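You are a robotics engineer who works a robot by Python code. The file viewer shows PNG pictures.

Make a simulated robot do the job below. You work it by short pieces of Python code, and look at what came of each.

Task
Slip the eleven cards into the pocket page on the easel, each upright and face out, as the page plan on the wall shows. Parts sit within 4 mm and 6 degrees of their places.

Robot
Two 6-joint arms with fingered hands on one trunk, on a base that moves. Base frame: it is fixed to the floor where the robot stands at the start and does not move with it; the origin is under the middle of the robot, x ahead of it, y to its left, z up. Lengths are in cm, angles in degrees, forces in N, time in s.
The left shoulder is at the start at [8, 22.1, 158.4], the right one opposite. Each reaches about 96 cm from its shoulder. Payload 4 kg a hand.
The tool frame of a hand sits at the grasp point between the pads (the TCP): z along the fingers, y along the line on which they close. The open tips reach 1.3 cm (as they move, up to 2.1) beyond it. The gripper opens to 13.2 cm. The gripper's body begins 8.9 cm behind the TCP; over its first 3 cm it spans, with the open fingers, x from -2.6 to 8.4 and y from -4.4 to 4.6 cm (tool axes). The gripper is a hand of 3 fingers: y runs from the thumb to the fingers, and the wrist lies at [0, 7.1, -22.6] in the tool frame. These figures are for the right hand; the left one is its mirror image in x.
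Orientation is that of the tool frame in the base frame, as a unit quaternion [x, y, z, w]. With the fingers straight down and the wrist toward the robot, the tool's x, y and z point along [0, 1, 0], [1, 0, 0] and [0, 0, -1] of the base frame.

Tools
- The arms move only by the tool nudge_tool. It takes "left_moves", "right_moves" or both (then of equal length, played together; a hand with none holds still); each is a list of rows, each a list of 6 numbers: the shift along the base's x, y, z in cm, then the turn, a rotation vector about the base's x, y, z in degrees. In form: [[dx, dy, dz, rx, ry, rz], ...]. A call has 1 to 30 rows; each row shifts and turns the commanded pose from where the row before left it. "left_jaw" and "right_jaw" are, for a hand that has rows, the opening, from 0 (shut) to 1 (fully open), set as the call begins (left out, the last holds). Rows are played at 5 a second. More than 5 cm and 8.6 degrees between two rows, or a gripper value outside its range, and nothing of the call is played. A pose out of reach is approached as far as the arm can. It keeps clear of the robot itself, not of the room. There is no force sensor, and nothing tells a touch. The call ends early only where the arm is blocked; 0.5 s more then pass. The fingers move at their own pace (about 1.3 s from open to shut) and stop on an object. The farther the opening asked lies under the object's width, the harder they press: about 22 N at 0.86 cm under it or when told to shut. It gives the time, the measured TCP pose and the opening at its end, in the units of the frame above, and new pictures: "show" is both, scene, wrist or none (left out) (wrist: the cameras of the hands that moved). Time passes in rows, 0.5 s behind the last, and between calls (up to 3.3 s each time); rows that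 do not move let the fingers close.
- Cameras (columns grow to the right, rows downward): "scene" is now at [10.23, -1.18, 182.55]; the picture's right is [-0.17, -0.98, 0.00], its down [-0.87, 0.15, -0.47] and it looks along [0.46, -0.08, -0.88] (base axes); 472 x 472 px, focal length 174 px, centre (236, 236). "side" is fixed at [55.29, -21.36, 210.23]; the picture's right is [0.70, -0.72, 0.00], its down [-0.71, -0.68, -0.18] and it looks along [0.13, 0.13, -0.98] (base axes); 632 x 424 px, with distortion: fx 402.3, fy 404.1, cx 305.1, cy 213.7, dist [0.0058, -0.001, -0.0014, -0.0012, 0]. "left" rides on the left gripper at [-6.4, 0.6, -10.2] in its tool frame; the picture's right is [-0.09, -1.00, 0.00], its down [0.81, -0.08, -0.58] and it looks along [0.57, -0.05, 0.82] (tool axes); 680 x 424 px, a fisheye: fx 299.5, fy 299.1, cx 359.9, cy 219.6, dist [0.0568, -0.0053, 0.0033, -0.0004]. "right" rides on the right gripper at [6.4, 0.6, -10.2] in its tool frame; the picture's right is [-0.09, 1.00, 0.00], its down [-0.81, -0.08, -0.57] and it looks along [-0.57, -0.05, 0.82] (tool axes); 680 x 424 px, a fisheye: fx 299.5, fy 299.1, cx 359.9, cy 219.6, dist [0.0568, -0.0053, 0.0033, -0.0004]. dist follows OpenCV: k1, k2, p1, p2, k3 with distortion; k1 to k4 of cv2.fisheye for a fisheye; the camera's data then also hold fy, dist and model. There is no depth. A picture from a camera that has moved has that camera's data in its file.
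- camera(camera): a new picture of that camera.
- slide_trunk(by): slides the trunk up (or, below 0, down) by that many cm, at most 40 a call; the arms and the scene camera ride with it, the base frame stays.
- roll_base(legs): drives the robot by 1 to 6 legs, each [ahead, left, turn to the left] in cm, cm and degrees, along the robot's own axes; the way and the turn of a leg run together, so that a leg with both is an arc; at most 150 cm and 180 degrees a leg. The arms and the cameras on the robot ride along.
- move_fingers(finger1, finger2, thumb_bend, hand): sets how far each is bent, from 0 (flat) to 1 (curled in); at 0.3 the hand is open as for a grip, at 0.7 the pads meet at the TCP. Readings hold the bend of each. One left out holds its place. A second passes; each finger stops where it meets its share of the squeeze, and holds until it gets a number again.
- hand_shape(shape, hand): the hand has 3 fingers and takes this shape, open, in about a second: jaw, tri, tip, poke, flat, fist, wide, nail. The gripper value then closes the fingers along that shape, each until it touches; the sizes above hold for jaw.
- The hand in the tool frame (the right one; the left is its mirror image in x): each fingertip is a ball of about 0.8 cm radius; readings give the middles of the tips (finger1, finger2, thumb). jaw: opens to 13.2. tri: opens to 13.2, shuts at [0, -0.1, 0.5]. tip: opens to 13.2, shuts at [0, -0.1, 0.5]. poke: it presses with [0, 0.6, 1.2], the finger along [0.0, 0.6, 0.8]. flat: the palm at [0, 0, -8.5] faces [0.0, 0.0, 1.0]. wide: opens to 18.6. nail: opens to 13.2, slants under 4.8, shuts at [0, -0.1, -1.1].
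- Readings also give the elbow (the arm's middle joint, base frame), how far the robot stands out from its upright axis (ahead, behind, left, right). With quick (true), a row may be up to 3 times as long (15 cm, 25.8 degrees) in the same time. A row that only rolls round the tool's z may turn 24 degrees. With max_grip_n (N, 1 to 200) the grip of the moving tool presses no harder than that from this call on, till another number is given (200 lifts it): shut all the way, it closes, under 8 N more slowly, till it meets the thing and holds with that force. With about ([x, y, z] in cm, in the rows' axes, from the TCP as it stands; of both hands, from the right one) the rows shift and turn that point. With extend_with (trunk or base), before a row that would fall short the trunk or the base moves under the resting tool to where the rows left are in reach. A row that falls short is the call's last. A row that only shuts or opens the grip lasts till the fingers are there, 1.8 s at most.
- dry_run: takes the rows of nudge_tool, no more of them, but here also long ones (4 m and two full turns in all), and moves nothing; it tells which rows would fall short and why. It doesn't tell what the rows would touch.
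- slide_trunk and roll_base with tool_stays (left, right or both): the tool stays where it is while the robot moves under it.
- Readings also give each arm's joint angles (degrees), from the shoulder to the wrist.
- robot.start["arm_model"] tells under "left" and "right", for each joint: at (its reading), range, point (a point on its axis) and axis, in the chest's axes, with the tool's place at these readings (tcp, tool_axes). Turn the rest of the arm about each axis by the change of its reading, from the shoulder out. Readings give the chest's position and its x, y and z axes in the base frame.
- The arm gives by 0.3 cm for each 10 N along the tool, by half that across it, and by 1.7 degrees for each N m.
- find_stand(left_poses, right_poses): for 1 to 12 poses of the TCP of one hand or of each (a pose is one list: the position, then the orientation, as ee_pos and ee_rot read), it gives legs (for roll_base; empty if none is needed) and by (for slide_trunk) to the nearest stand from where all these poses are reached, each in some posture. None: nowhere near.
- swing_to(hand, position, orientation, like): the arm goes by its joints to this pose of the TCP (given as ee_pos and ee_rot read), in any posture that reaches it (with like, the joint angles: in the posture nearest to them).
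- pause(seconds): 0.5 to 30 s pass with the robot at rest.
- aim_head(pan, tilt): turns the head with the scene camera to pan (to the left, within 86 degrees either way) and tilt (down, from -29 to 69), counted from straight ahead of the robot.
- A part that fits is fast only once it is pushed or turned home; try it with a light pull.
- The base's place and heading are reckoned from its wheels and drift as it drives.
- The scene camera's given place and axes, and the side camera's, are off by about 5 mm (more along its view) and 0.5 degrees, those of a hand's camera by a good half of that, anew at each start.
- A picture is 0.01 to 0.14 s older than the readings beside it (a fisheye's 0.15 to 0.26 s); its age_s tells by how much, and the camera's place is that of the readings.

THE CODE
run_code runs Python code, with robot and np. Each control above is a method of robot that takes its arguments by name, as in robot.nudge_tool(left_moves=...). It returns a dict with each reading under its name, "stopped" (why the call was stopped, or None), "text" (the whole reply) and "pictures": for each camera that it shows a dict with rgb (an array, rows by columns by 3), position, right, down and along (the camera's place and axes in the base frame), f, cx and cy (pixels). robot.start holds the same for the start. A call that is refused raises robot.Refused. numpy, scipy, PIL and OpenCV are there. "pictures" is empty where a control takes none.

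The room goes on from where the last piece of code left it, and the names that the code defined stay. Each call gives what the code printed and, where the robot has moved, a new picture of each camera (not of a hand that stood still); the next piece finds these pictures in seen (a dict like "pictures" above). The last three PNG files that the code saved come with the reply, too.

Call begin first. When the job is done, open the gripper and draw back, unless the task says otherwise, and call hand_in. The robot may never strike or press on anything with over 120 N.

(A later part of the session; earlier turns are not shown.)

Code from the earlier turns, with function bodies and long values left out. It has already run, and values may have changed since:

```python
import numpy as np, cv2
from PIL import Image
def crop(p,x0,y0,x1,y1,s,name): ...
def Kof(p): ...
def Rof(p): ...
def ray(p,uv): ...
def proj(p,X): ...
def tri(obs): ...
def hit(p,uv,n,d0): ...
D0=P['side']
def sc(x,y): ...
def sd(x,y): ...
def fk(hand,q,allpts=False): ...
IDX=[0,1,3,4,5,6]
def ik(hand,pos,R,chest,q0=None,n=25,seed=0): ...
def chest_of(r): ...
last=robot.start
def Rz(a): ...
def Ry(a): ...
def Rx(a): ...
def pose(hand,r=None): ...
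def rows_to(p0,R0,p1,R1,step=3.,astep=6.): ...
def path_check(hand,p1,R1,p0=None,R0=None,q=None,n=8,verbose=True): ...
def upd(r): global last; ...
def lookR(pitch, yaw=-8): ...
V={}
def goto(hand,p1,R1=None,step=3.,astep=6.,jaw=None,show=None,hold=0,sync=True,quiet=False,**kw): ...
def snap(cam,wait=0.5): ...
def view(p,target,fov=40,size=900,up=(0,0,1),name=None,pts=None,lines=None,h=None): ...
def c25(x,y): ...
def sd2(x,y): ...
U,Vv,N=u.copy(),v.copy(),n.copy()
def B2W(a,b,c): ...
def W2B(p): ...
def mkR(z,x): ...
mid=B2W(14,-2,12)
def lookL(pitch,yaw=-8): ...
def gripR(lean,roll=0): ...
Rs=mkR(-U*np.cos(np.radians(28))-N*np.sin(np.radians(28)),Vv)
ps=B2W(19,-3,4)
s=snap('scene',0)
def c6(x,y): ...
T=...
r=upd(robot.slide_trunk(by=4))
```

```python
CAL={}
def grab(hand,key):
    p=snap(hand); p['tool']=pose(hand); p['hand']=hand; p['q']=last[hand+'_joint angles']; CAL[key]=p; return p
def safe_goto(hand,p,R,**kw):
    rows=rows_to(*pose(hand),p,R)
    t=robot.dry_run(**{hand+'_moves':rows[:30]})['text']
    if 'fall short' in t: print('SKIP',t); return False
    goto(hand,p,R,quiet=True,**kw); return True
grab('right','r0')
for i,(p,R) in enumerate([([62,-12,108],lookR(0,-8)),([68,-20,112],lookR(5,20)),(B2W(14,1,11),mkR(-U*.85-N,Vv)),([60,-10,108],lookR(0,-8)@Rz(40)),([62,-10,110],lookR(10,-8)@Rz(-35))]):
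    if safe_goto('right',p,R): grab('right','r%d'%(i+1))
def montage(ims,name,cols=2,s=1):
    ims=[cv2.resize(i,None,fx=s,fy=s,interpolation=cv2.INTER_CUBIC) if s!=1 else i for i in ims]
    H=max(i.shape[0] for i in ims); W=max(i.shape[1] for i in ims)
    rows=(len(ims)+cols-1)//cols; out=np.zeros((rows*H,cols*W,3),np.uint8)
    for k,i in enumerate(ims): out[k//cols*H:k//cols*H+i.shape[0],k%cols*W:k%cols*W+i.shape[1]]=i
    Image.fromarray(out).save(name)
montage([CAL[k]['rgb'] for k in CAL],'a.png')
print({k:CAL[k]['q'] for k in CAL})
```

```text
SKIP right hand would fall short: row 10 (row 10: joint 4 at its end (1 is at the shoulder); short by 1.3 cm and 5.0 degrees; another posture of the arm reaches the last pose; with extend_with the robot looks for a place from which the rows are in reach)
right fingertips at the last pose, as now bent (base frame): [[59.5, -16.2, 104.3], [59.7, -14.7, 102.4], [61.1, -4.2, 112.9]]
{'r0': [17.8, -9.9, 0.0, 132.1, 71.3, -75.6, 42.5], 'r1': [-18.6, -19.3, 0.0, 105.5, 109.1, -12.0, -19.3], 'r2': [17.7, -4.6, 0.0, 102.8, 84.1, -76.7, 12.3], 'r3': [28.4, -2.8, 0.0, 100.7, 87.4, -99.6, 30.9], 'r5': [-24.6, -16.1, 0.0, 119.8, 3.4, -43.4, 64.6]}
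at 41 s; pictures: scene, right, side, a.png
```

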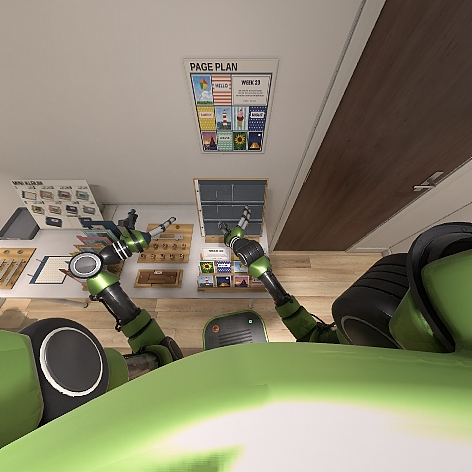

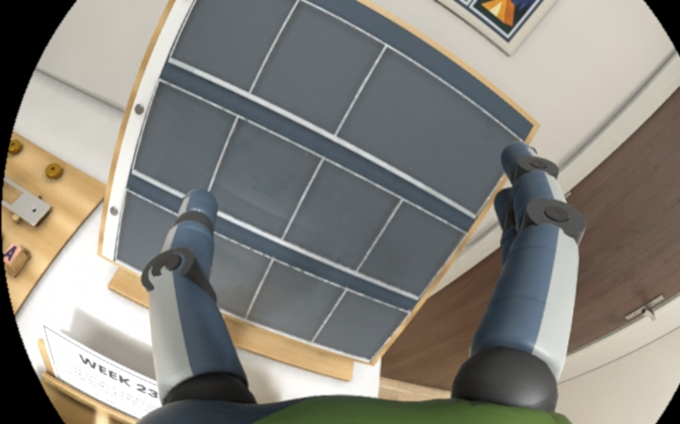

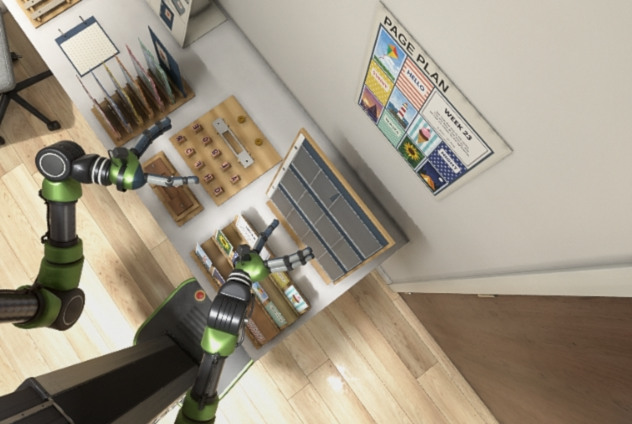

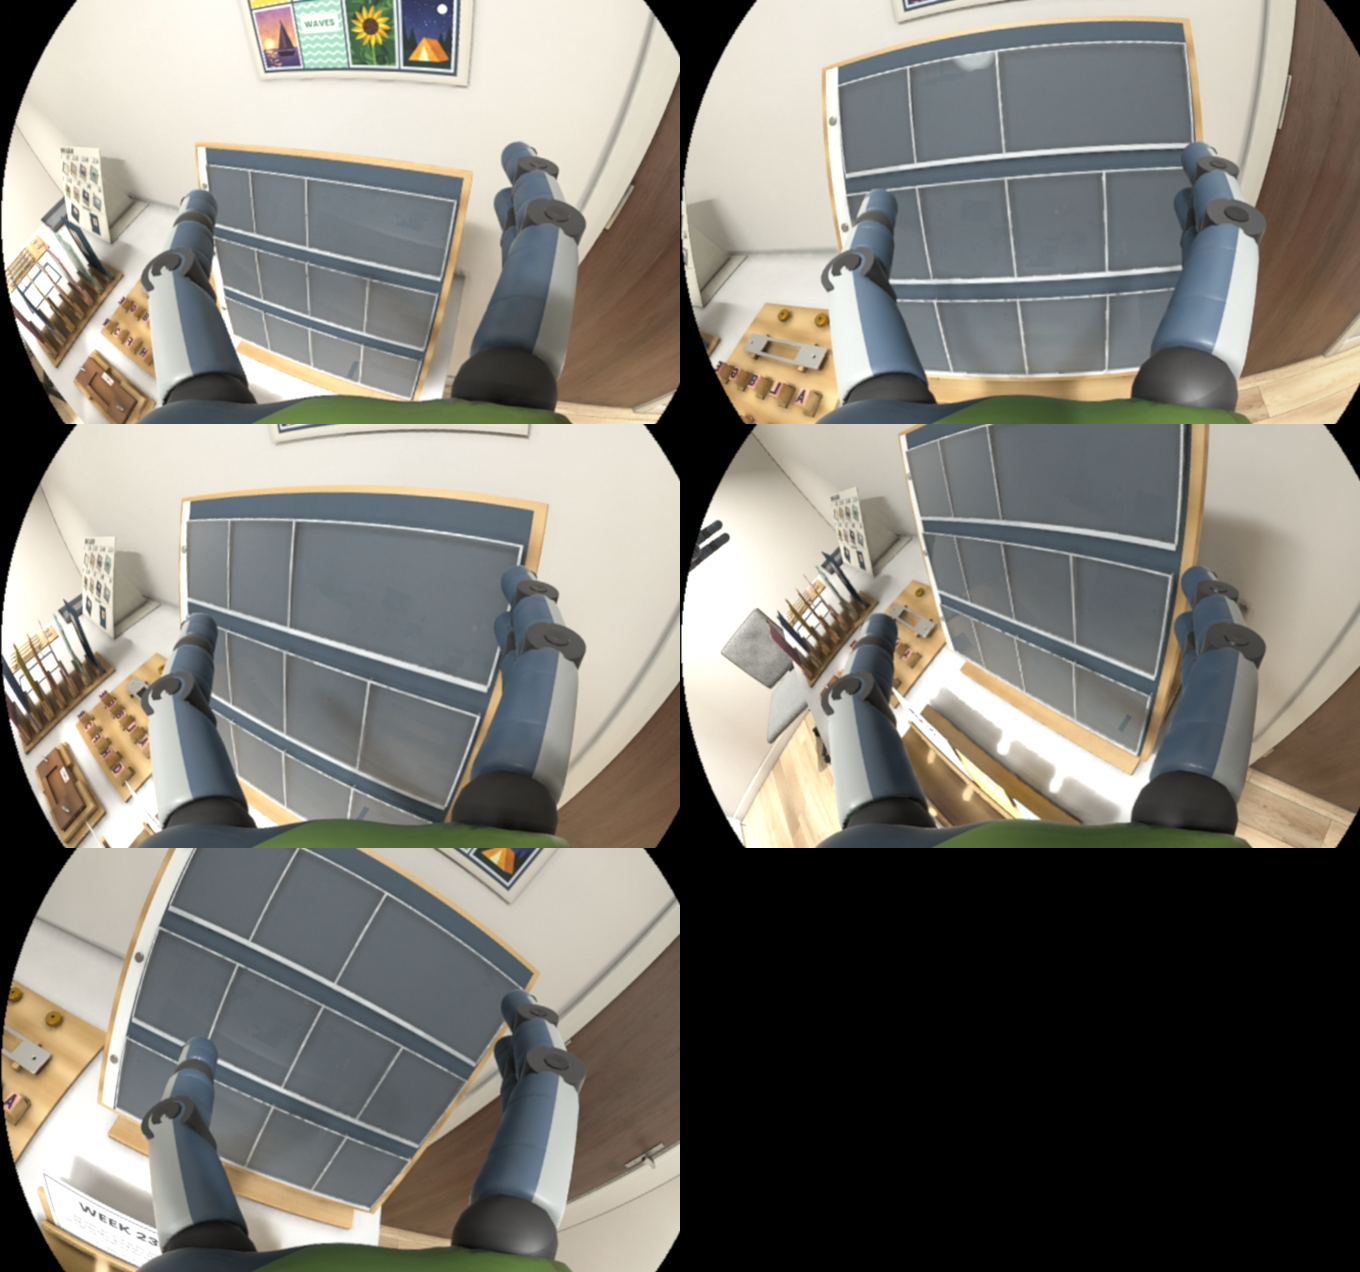

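```python
view(CAL['r3'],B2W(14,0,0),fov=40,size=1000,up=Vv,name='a.png')
view(CAL['r2'],B2W(14,9,0),fov=40,size=1000,up=Vv,name='b.png')
view(CAL['r3'],B2W(12,-11,0),fov=40,size=1000,up=Vv,name='c.png')
print(W2B(CAL['r3']['position']),W2B(CAL['r2']['position']))
```

```text
[21.13  7.37 18.51] [15.37  9.39 18.05]
at 41 s; pictures: a.png, b.png, c.png
```

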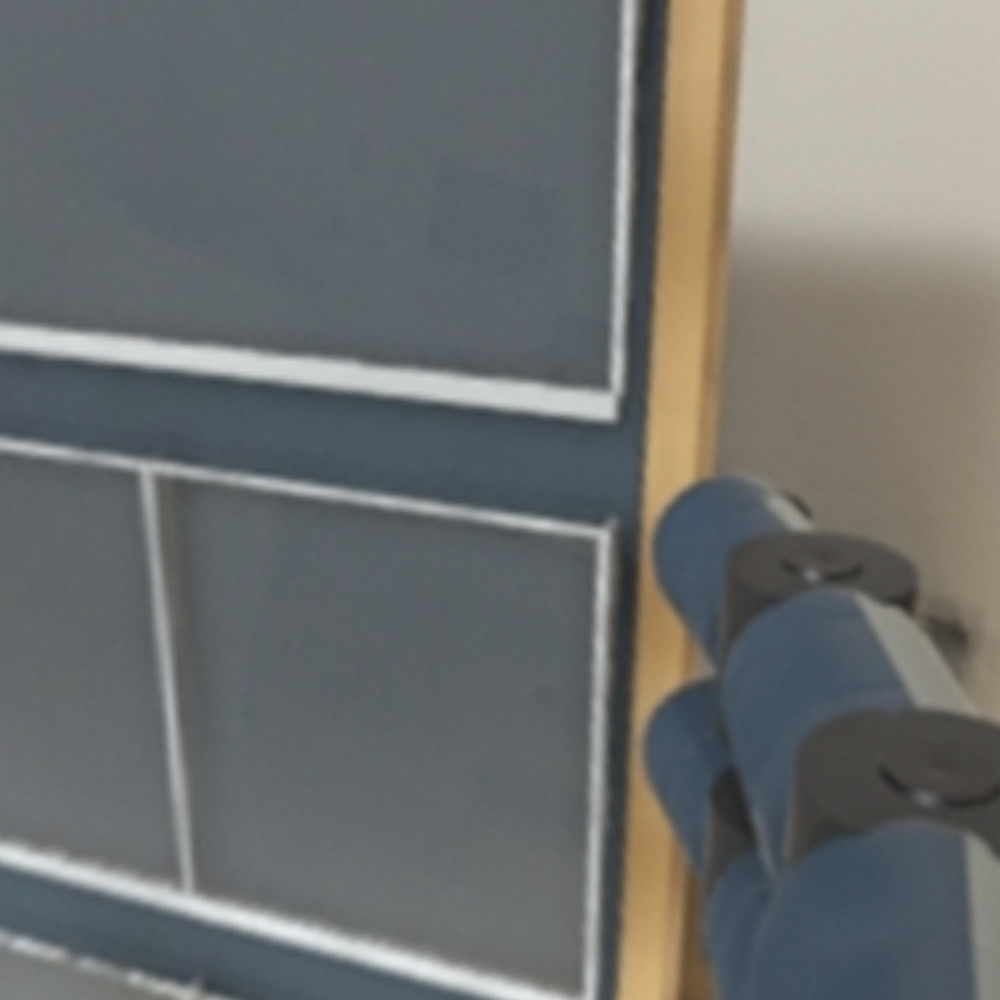

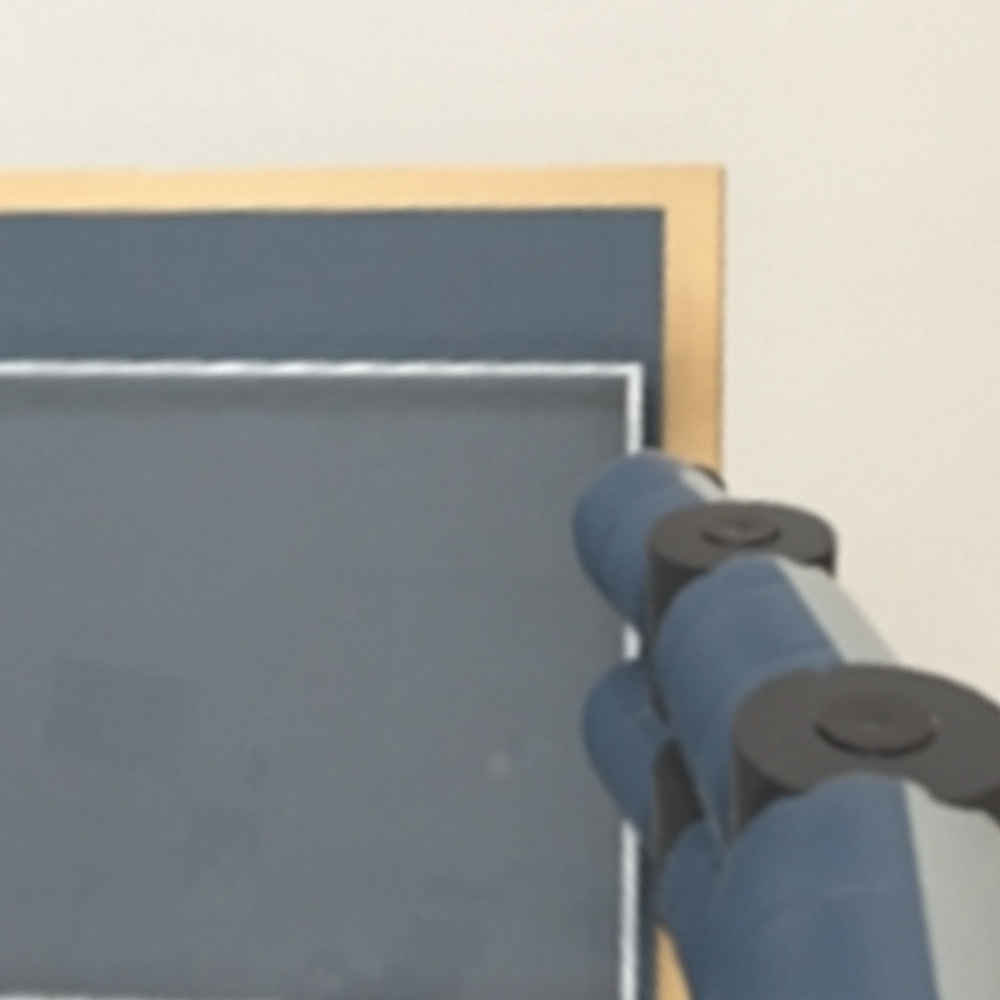

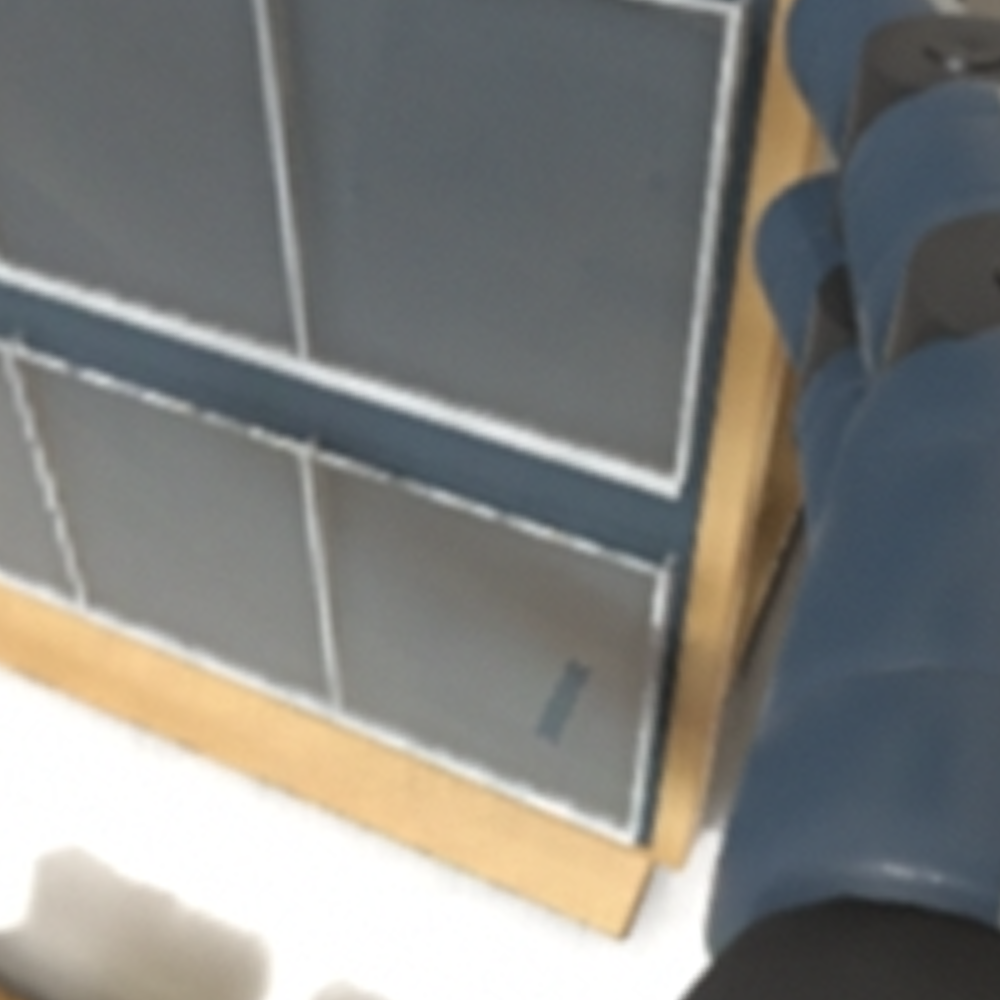

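```python
goto('right',[56,-14,120],lookR(15,-8)@Rz(-35),jaw=0.0)
q0=np.array(last['right_joint angles']); print(q0)
pT=np.array([56,-10,112.]); RT_=gripR(0)
q1=np.zeros(7); q1[IDX]=ik('right',pT,RT_,chest_of(last),q0=[-10,20,0,60,-10,-60,-150])[0]; print(q1)
cp,cR=chest_of(last)
WP=[]
for s_ in np.linspace(0,1,13):
    Tt,Rt=fk('right',q0+(q1-q0)*s_); WP.append((cp+cR@Tt,cR@Rt)); print((cp+cR@Tt).round(1), (cR@Rt)[:,2])
print(last['right_fingertips'],last['right_gripper_width'])
```

```text
pose err [-0.23 -0.19 -0.11] [-0.18 -0.31  0.37]
[-19.7 -21.6   0.  144.3   8.9 -66.8  62.5]
[ -22.78    9.36    0.    122.89  -20.84  -96.93 -155.75]
[ 55.3 -14.1 120.2] [ 0.96 -0.13 -0.25]
[ 57.1 -12.3 121.8] [ 0.99 -0.02 -0.11]
[ 58.3 -10.  122.9] [ 0.99  0.14 -0.02]
[ 59.   -7.3 123.2] [0.95 0.31 0.01]
[ 59.2  -4.8 122.7] [ 0.88  0.48 -0.02]
[ 59.1  -2.6 121.4] [ 0.78  0.62 -0.12]
[ 58.6  -1.1 119.6] [ 0.66  0.71 -0.25]
[ 58.   -0.5 117.5] [ 0.53  0.74 -0.42]
[ 57.3  -0.9 115.4] [ 0.39  0.7  -0.6 ]
[ 56.6  -2.2 113.5] [ 0.27  0.59 -0.76]
[ 56.1  -4.3 112.2] [ 0.15  0.43 -0.89]
[ 55.9  -7.  111.7] [ 0.06  0.23 -0.97]
[ 56. -10. 112.] [ 0.  0. -1.]
[[1.23, 5.65, 0.69], [-1.22, 5.67, 0.55], [-0.01, -5.72, 0.5]] 9.75
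at 42 s; pictures: scene, right, side
```

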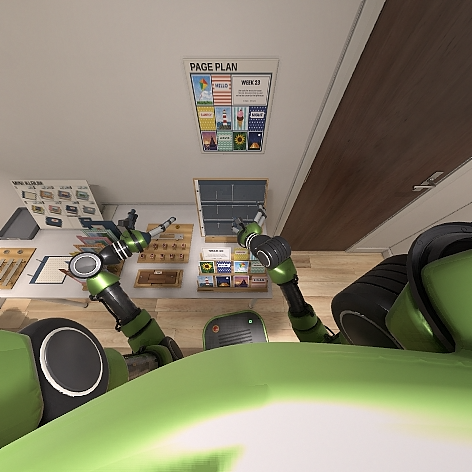

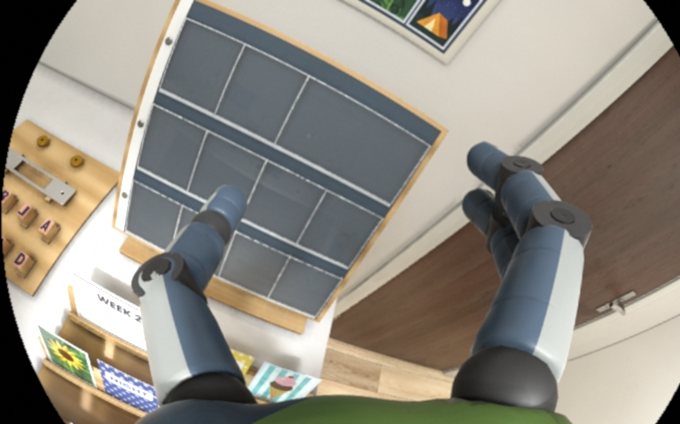

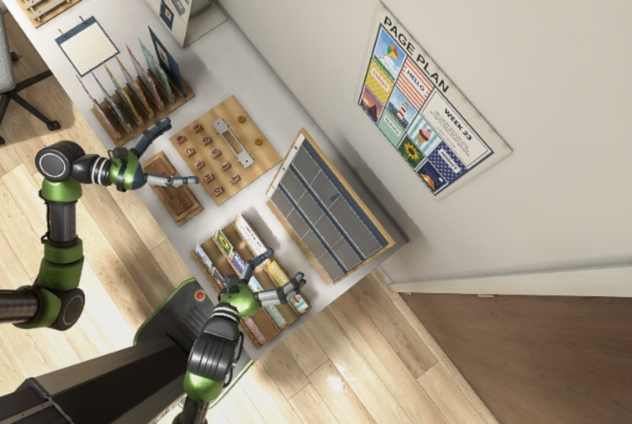

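```python
for i,(p,R) in enumerate(WP[1:],1):
    goto('right',p,R,quiet=True)
    if i in (2,4,6,12): grab('right','w%d'%i)
print(last['right_joint angles'],last['right_fingertips'],last['right_gripper_width'])
montage([CAL[k]['rgb'] for k in ['w2','w4','w6','w12']],'a.png')
```

```text
[-23.5, 8.5, 0.0, 124.3, -21.4, -97.1, -155.7] [[1.2, 0.25, 0.42], [-1.19, 0.27, 0.4], [0.04, -0.02, 0.02]] 0.01
at 63 s; pictures: scene, right, side, a.png
```

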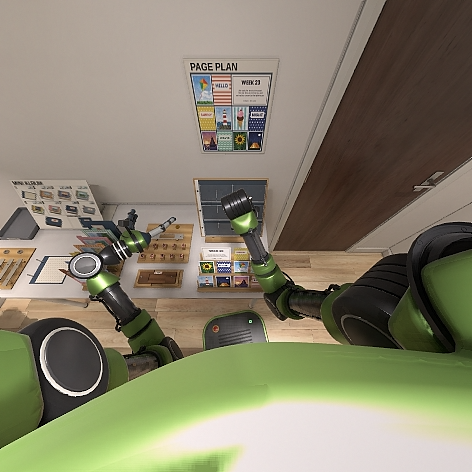

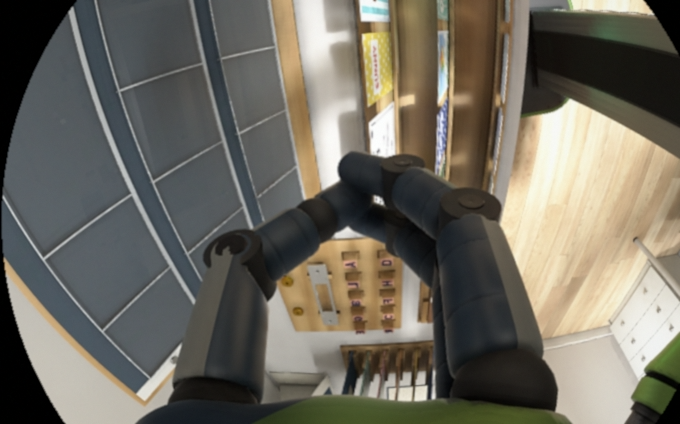

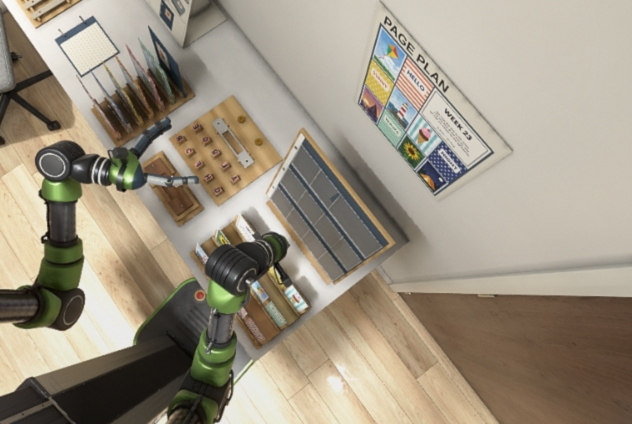

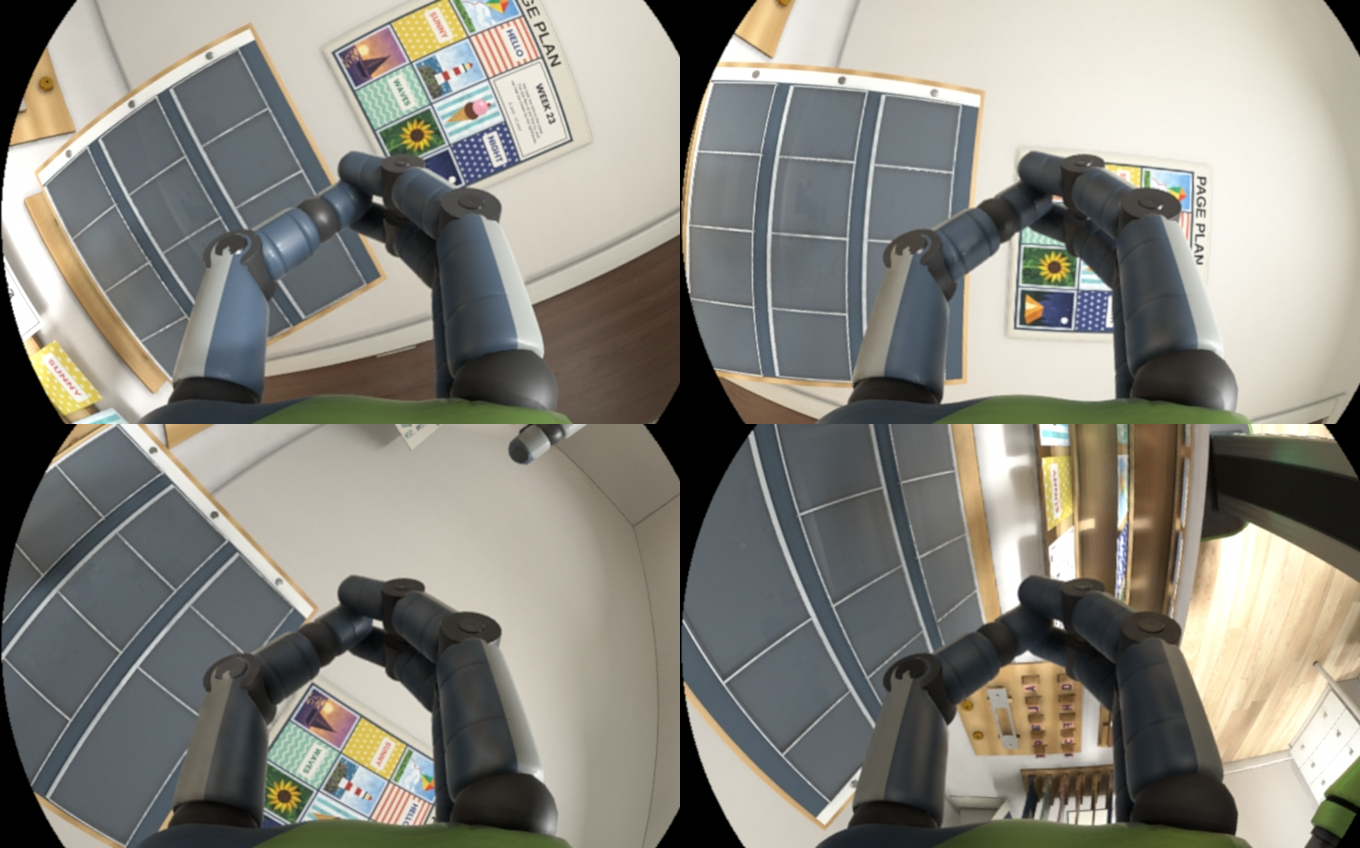

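```python
safe_goto('right',B2W(-5,14,14),gripR(5)); grab('right','g0')
safe_goto('right',B2W(-5,17.5,3),gripR(20)); grab('right','g1')
safe_goto('right',B2W(-5,13,5),gripR(10)); grab('right','g2')
print(last['right_joint angles'])
print(W2B(CAL['g1']['position']),W2B(CAL['g2']['position']))
view(CAL['g1'],B2W(0,10.7,0),fov=25,size=1000,up=N,name='a.png',h=700)
view(CAL['g2'],B2W(0,10.7,0),fov=35,size=1000,up=N,name='b.png',h=700)
```

```text
[-16.9, 44.3, 0.0, 77.0, -13.3, -94.0, -156.8]
[ 1.35 27.57  4.52] [ 1.33 22.75  8.09]
at 68 s; pictures: scene, right, side, a.png, b.png
```

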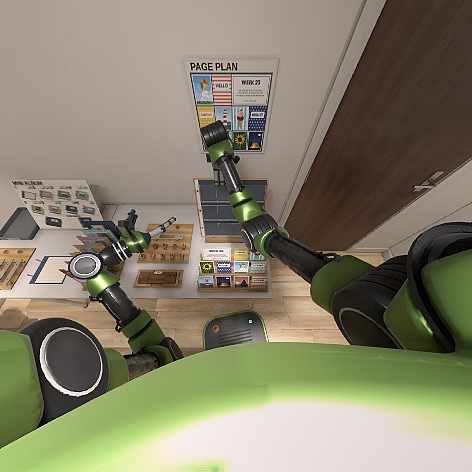

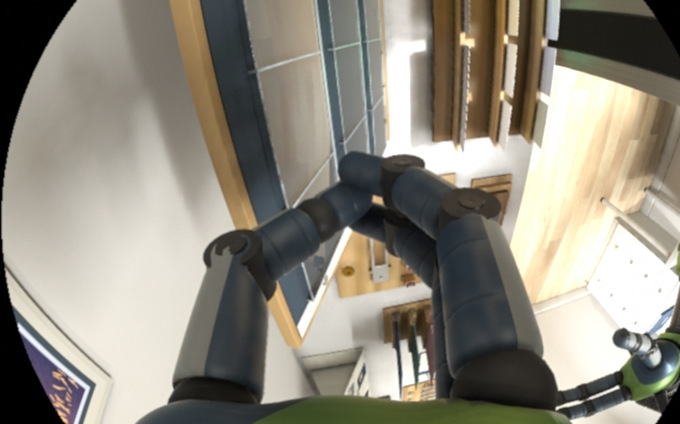

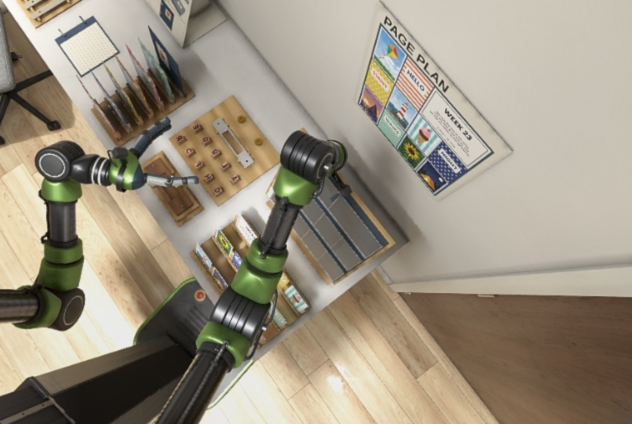

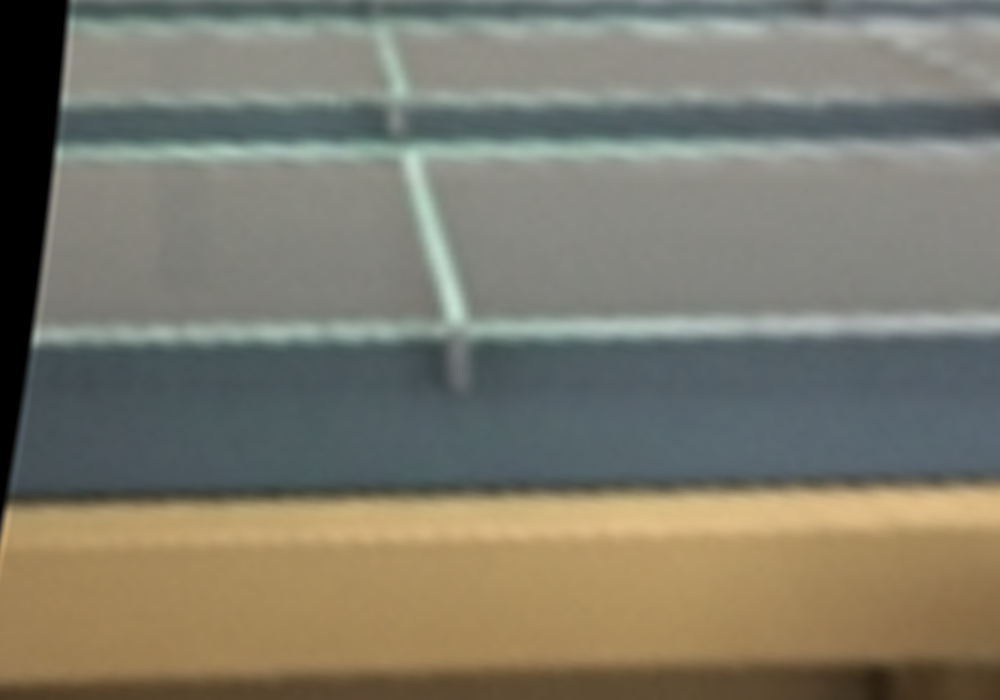

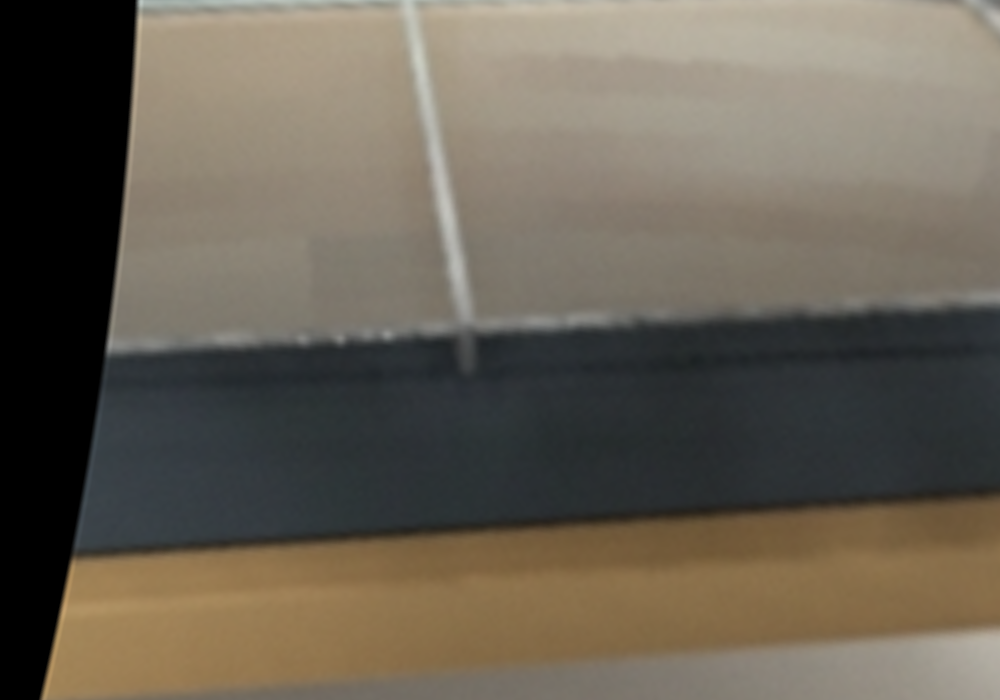

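```python
safe_goto('right',B2W(-3,12,14),gripR(5),jaw=0.5)
safe_goto('right',[50,-14,104],gripR(10)); grab('right','k0')
safe_goto('right',[50,0,104],gripR(10)); grab('right','k1')
safe_goto('right',[42,-8,104],gripR(-15)); grab('right','k2')
safe_goto('right',[48,-34,110],gripR(0)@Rz(-15))
print(last['right_joint angles'])
montage([CAL[k]['rgb'] for k in ['k0','k1','k2','g0']],'a.png')
grab('left','l0')
print(path_check('left',[60,0,108],lookL(0,-15),n=3))
```

```text
SKIP right hand would fall short: row 5, 6, 7, 8, 9 (row 5: joint 6 at its end (1 is at the shoulder); short by 0.5 cm and 0.0 degrees; another posture of the arm reaches the last pose; with extend_with the robot looks for a place from which the rows are in reach)
right fingertips at the last pose, as now bent (base frame): [[44.0, -35.4, 109.4], [43.7, -33.0, 109.4], [52.1, -33.3, 109.5]]
[-50.0, -20.8, 0.0, 133.9, -45.9, -81.6, -126.2]
0.33 [ 15. -16. 125.  77. -78.  29.] 22.0
0.67 [ -1. -18. 116.  80. -58.  15.] 31.1
1.0 [-16. -16. 103.  93. -41.  -4.] 44.5
(array([-16.02, -15.52,   0.  , 102.52,  93.29, -40.96,  -4.33]), np.float64(21.954580146109564))
at 77 s; pictures: scene, right, side, a.png
```

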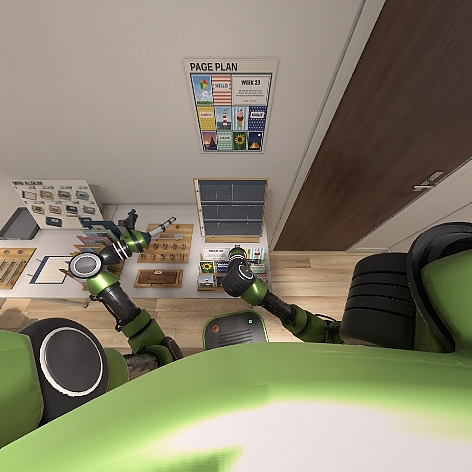

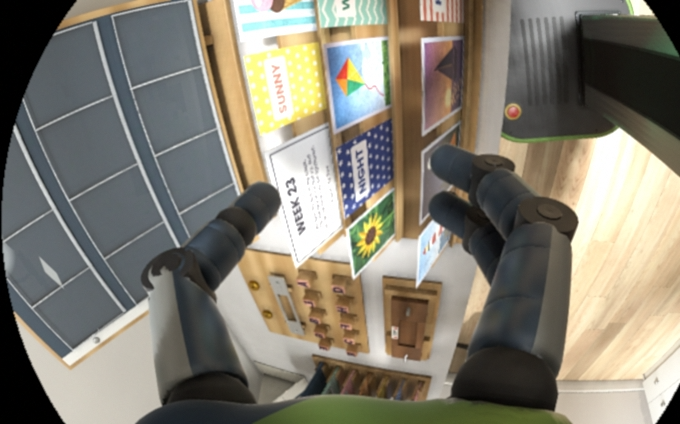

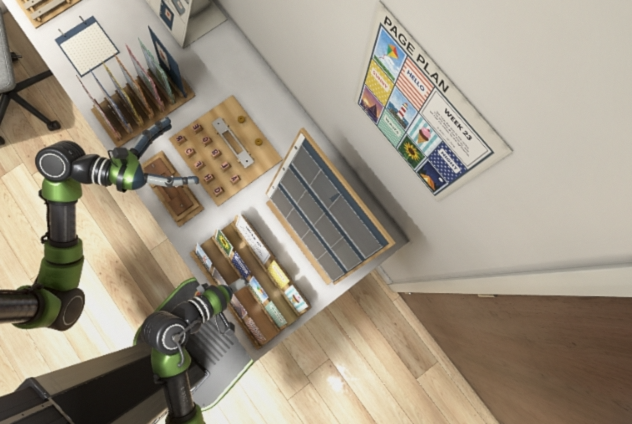

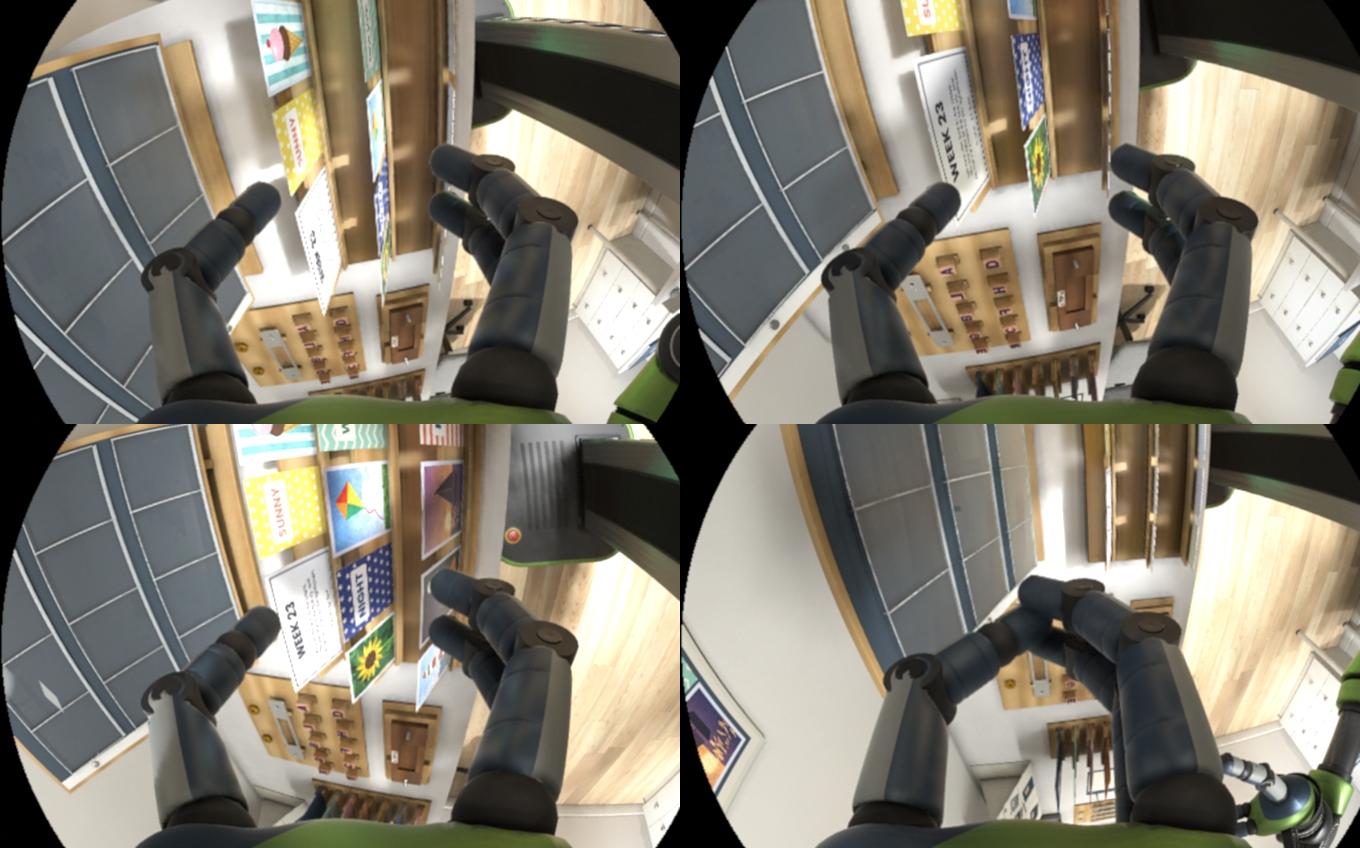

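```python
safe_goto('right',[46,-20,104],gripR(-5)@Rz(10)); grab('right','k3')
safe_goto('right',[50,-36,112],gripR(0)@Rz(30))
print(last['right_joint angles'])
for i,(p,R) in enumerate([([60,8,112],lookL(5,-30)),([60,-4,108],lookL(0,-20)),([60,-2,110],lookL(5,-20)@Rz(35)),([62,4,110],lookL(5,-35)@Rz(-25)),([48,2,104],lookL(30,-20)),([50,-10,104],lookL(30,-25))]):
    if safe_goto('left',p,R): grab('left','l%d'%(i+1)); print(last['left_joint angles'],last['left_elbow'])
montage([CAL[k]['rgb'] for k in CAL if k[0]=='l']+[CAL['k3']['rgb']],'a.png')
```

```text
[15.1, -1.0, 0.0, 136.0, -16.5, -97.9, -162.3]
[9.1, -11.3, 0.0, 109.1, 85.0, -81.6, 11.3] [9.83, 18.49, 113.21]
[-19.9, -14.1, 0.0, 102.0, 92.2, -42.1, -2.8] [8.42, 21.06, 113.09]
[-19.0, -14.3, 0.0, 115.1, 45.6, -52.5, 13.9] [8.15, 21.02, 113.31]
[3.0, -7.5, 0.0, 97.3, 102.4, -76.5, 19.4] [12.71, 19.37, 112.89]
[-13.8, -30.4, 0.0, 124.9, 60.1, -57.8, 41.4] [-1.8, 22.66, 116.35]
[-36.4, -18.3, 0.0, 117.1, 46.4, -46.2, 59.7] [6.89, 24.11, 113.83]
at 98 s; pictures: scene, right, left, side, a.png
```

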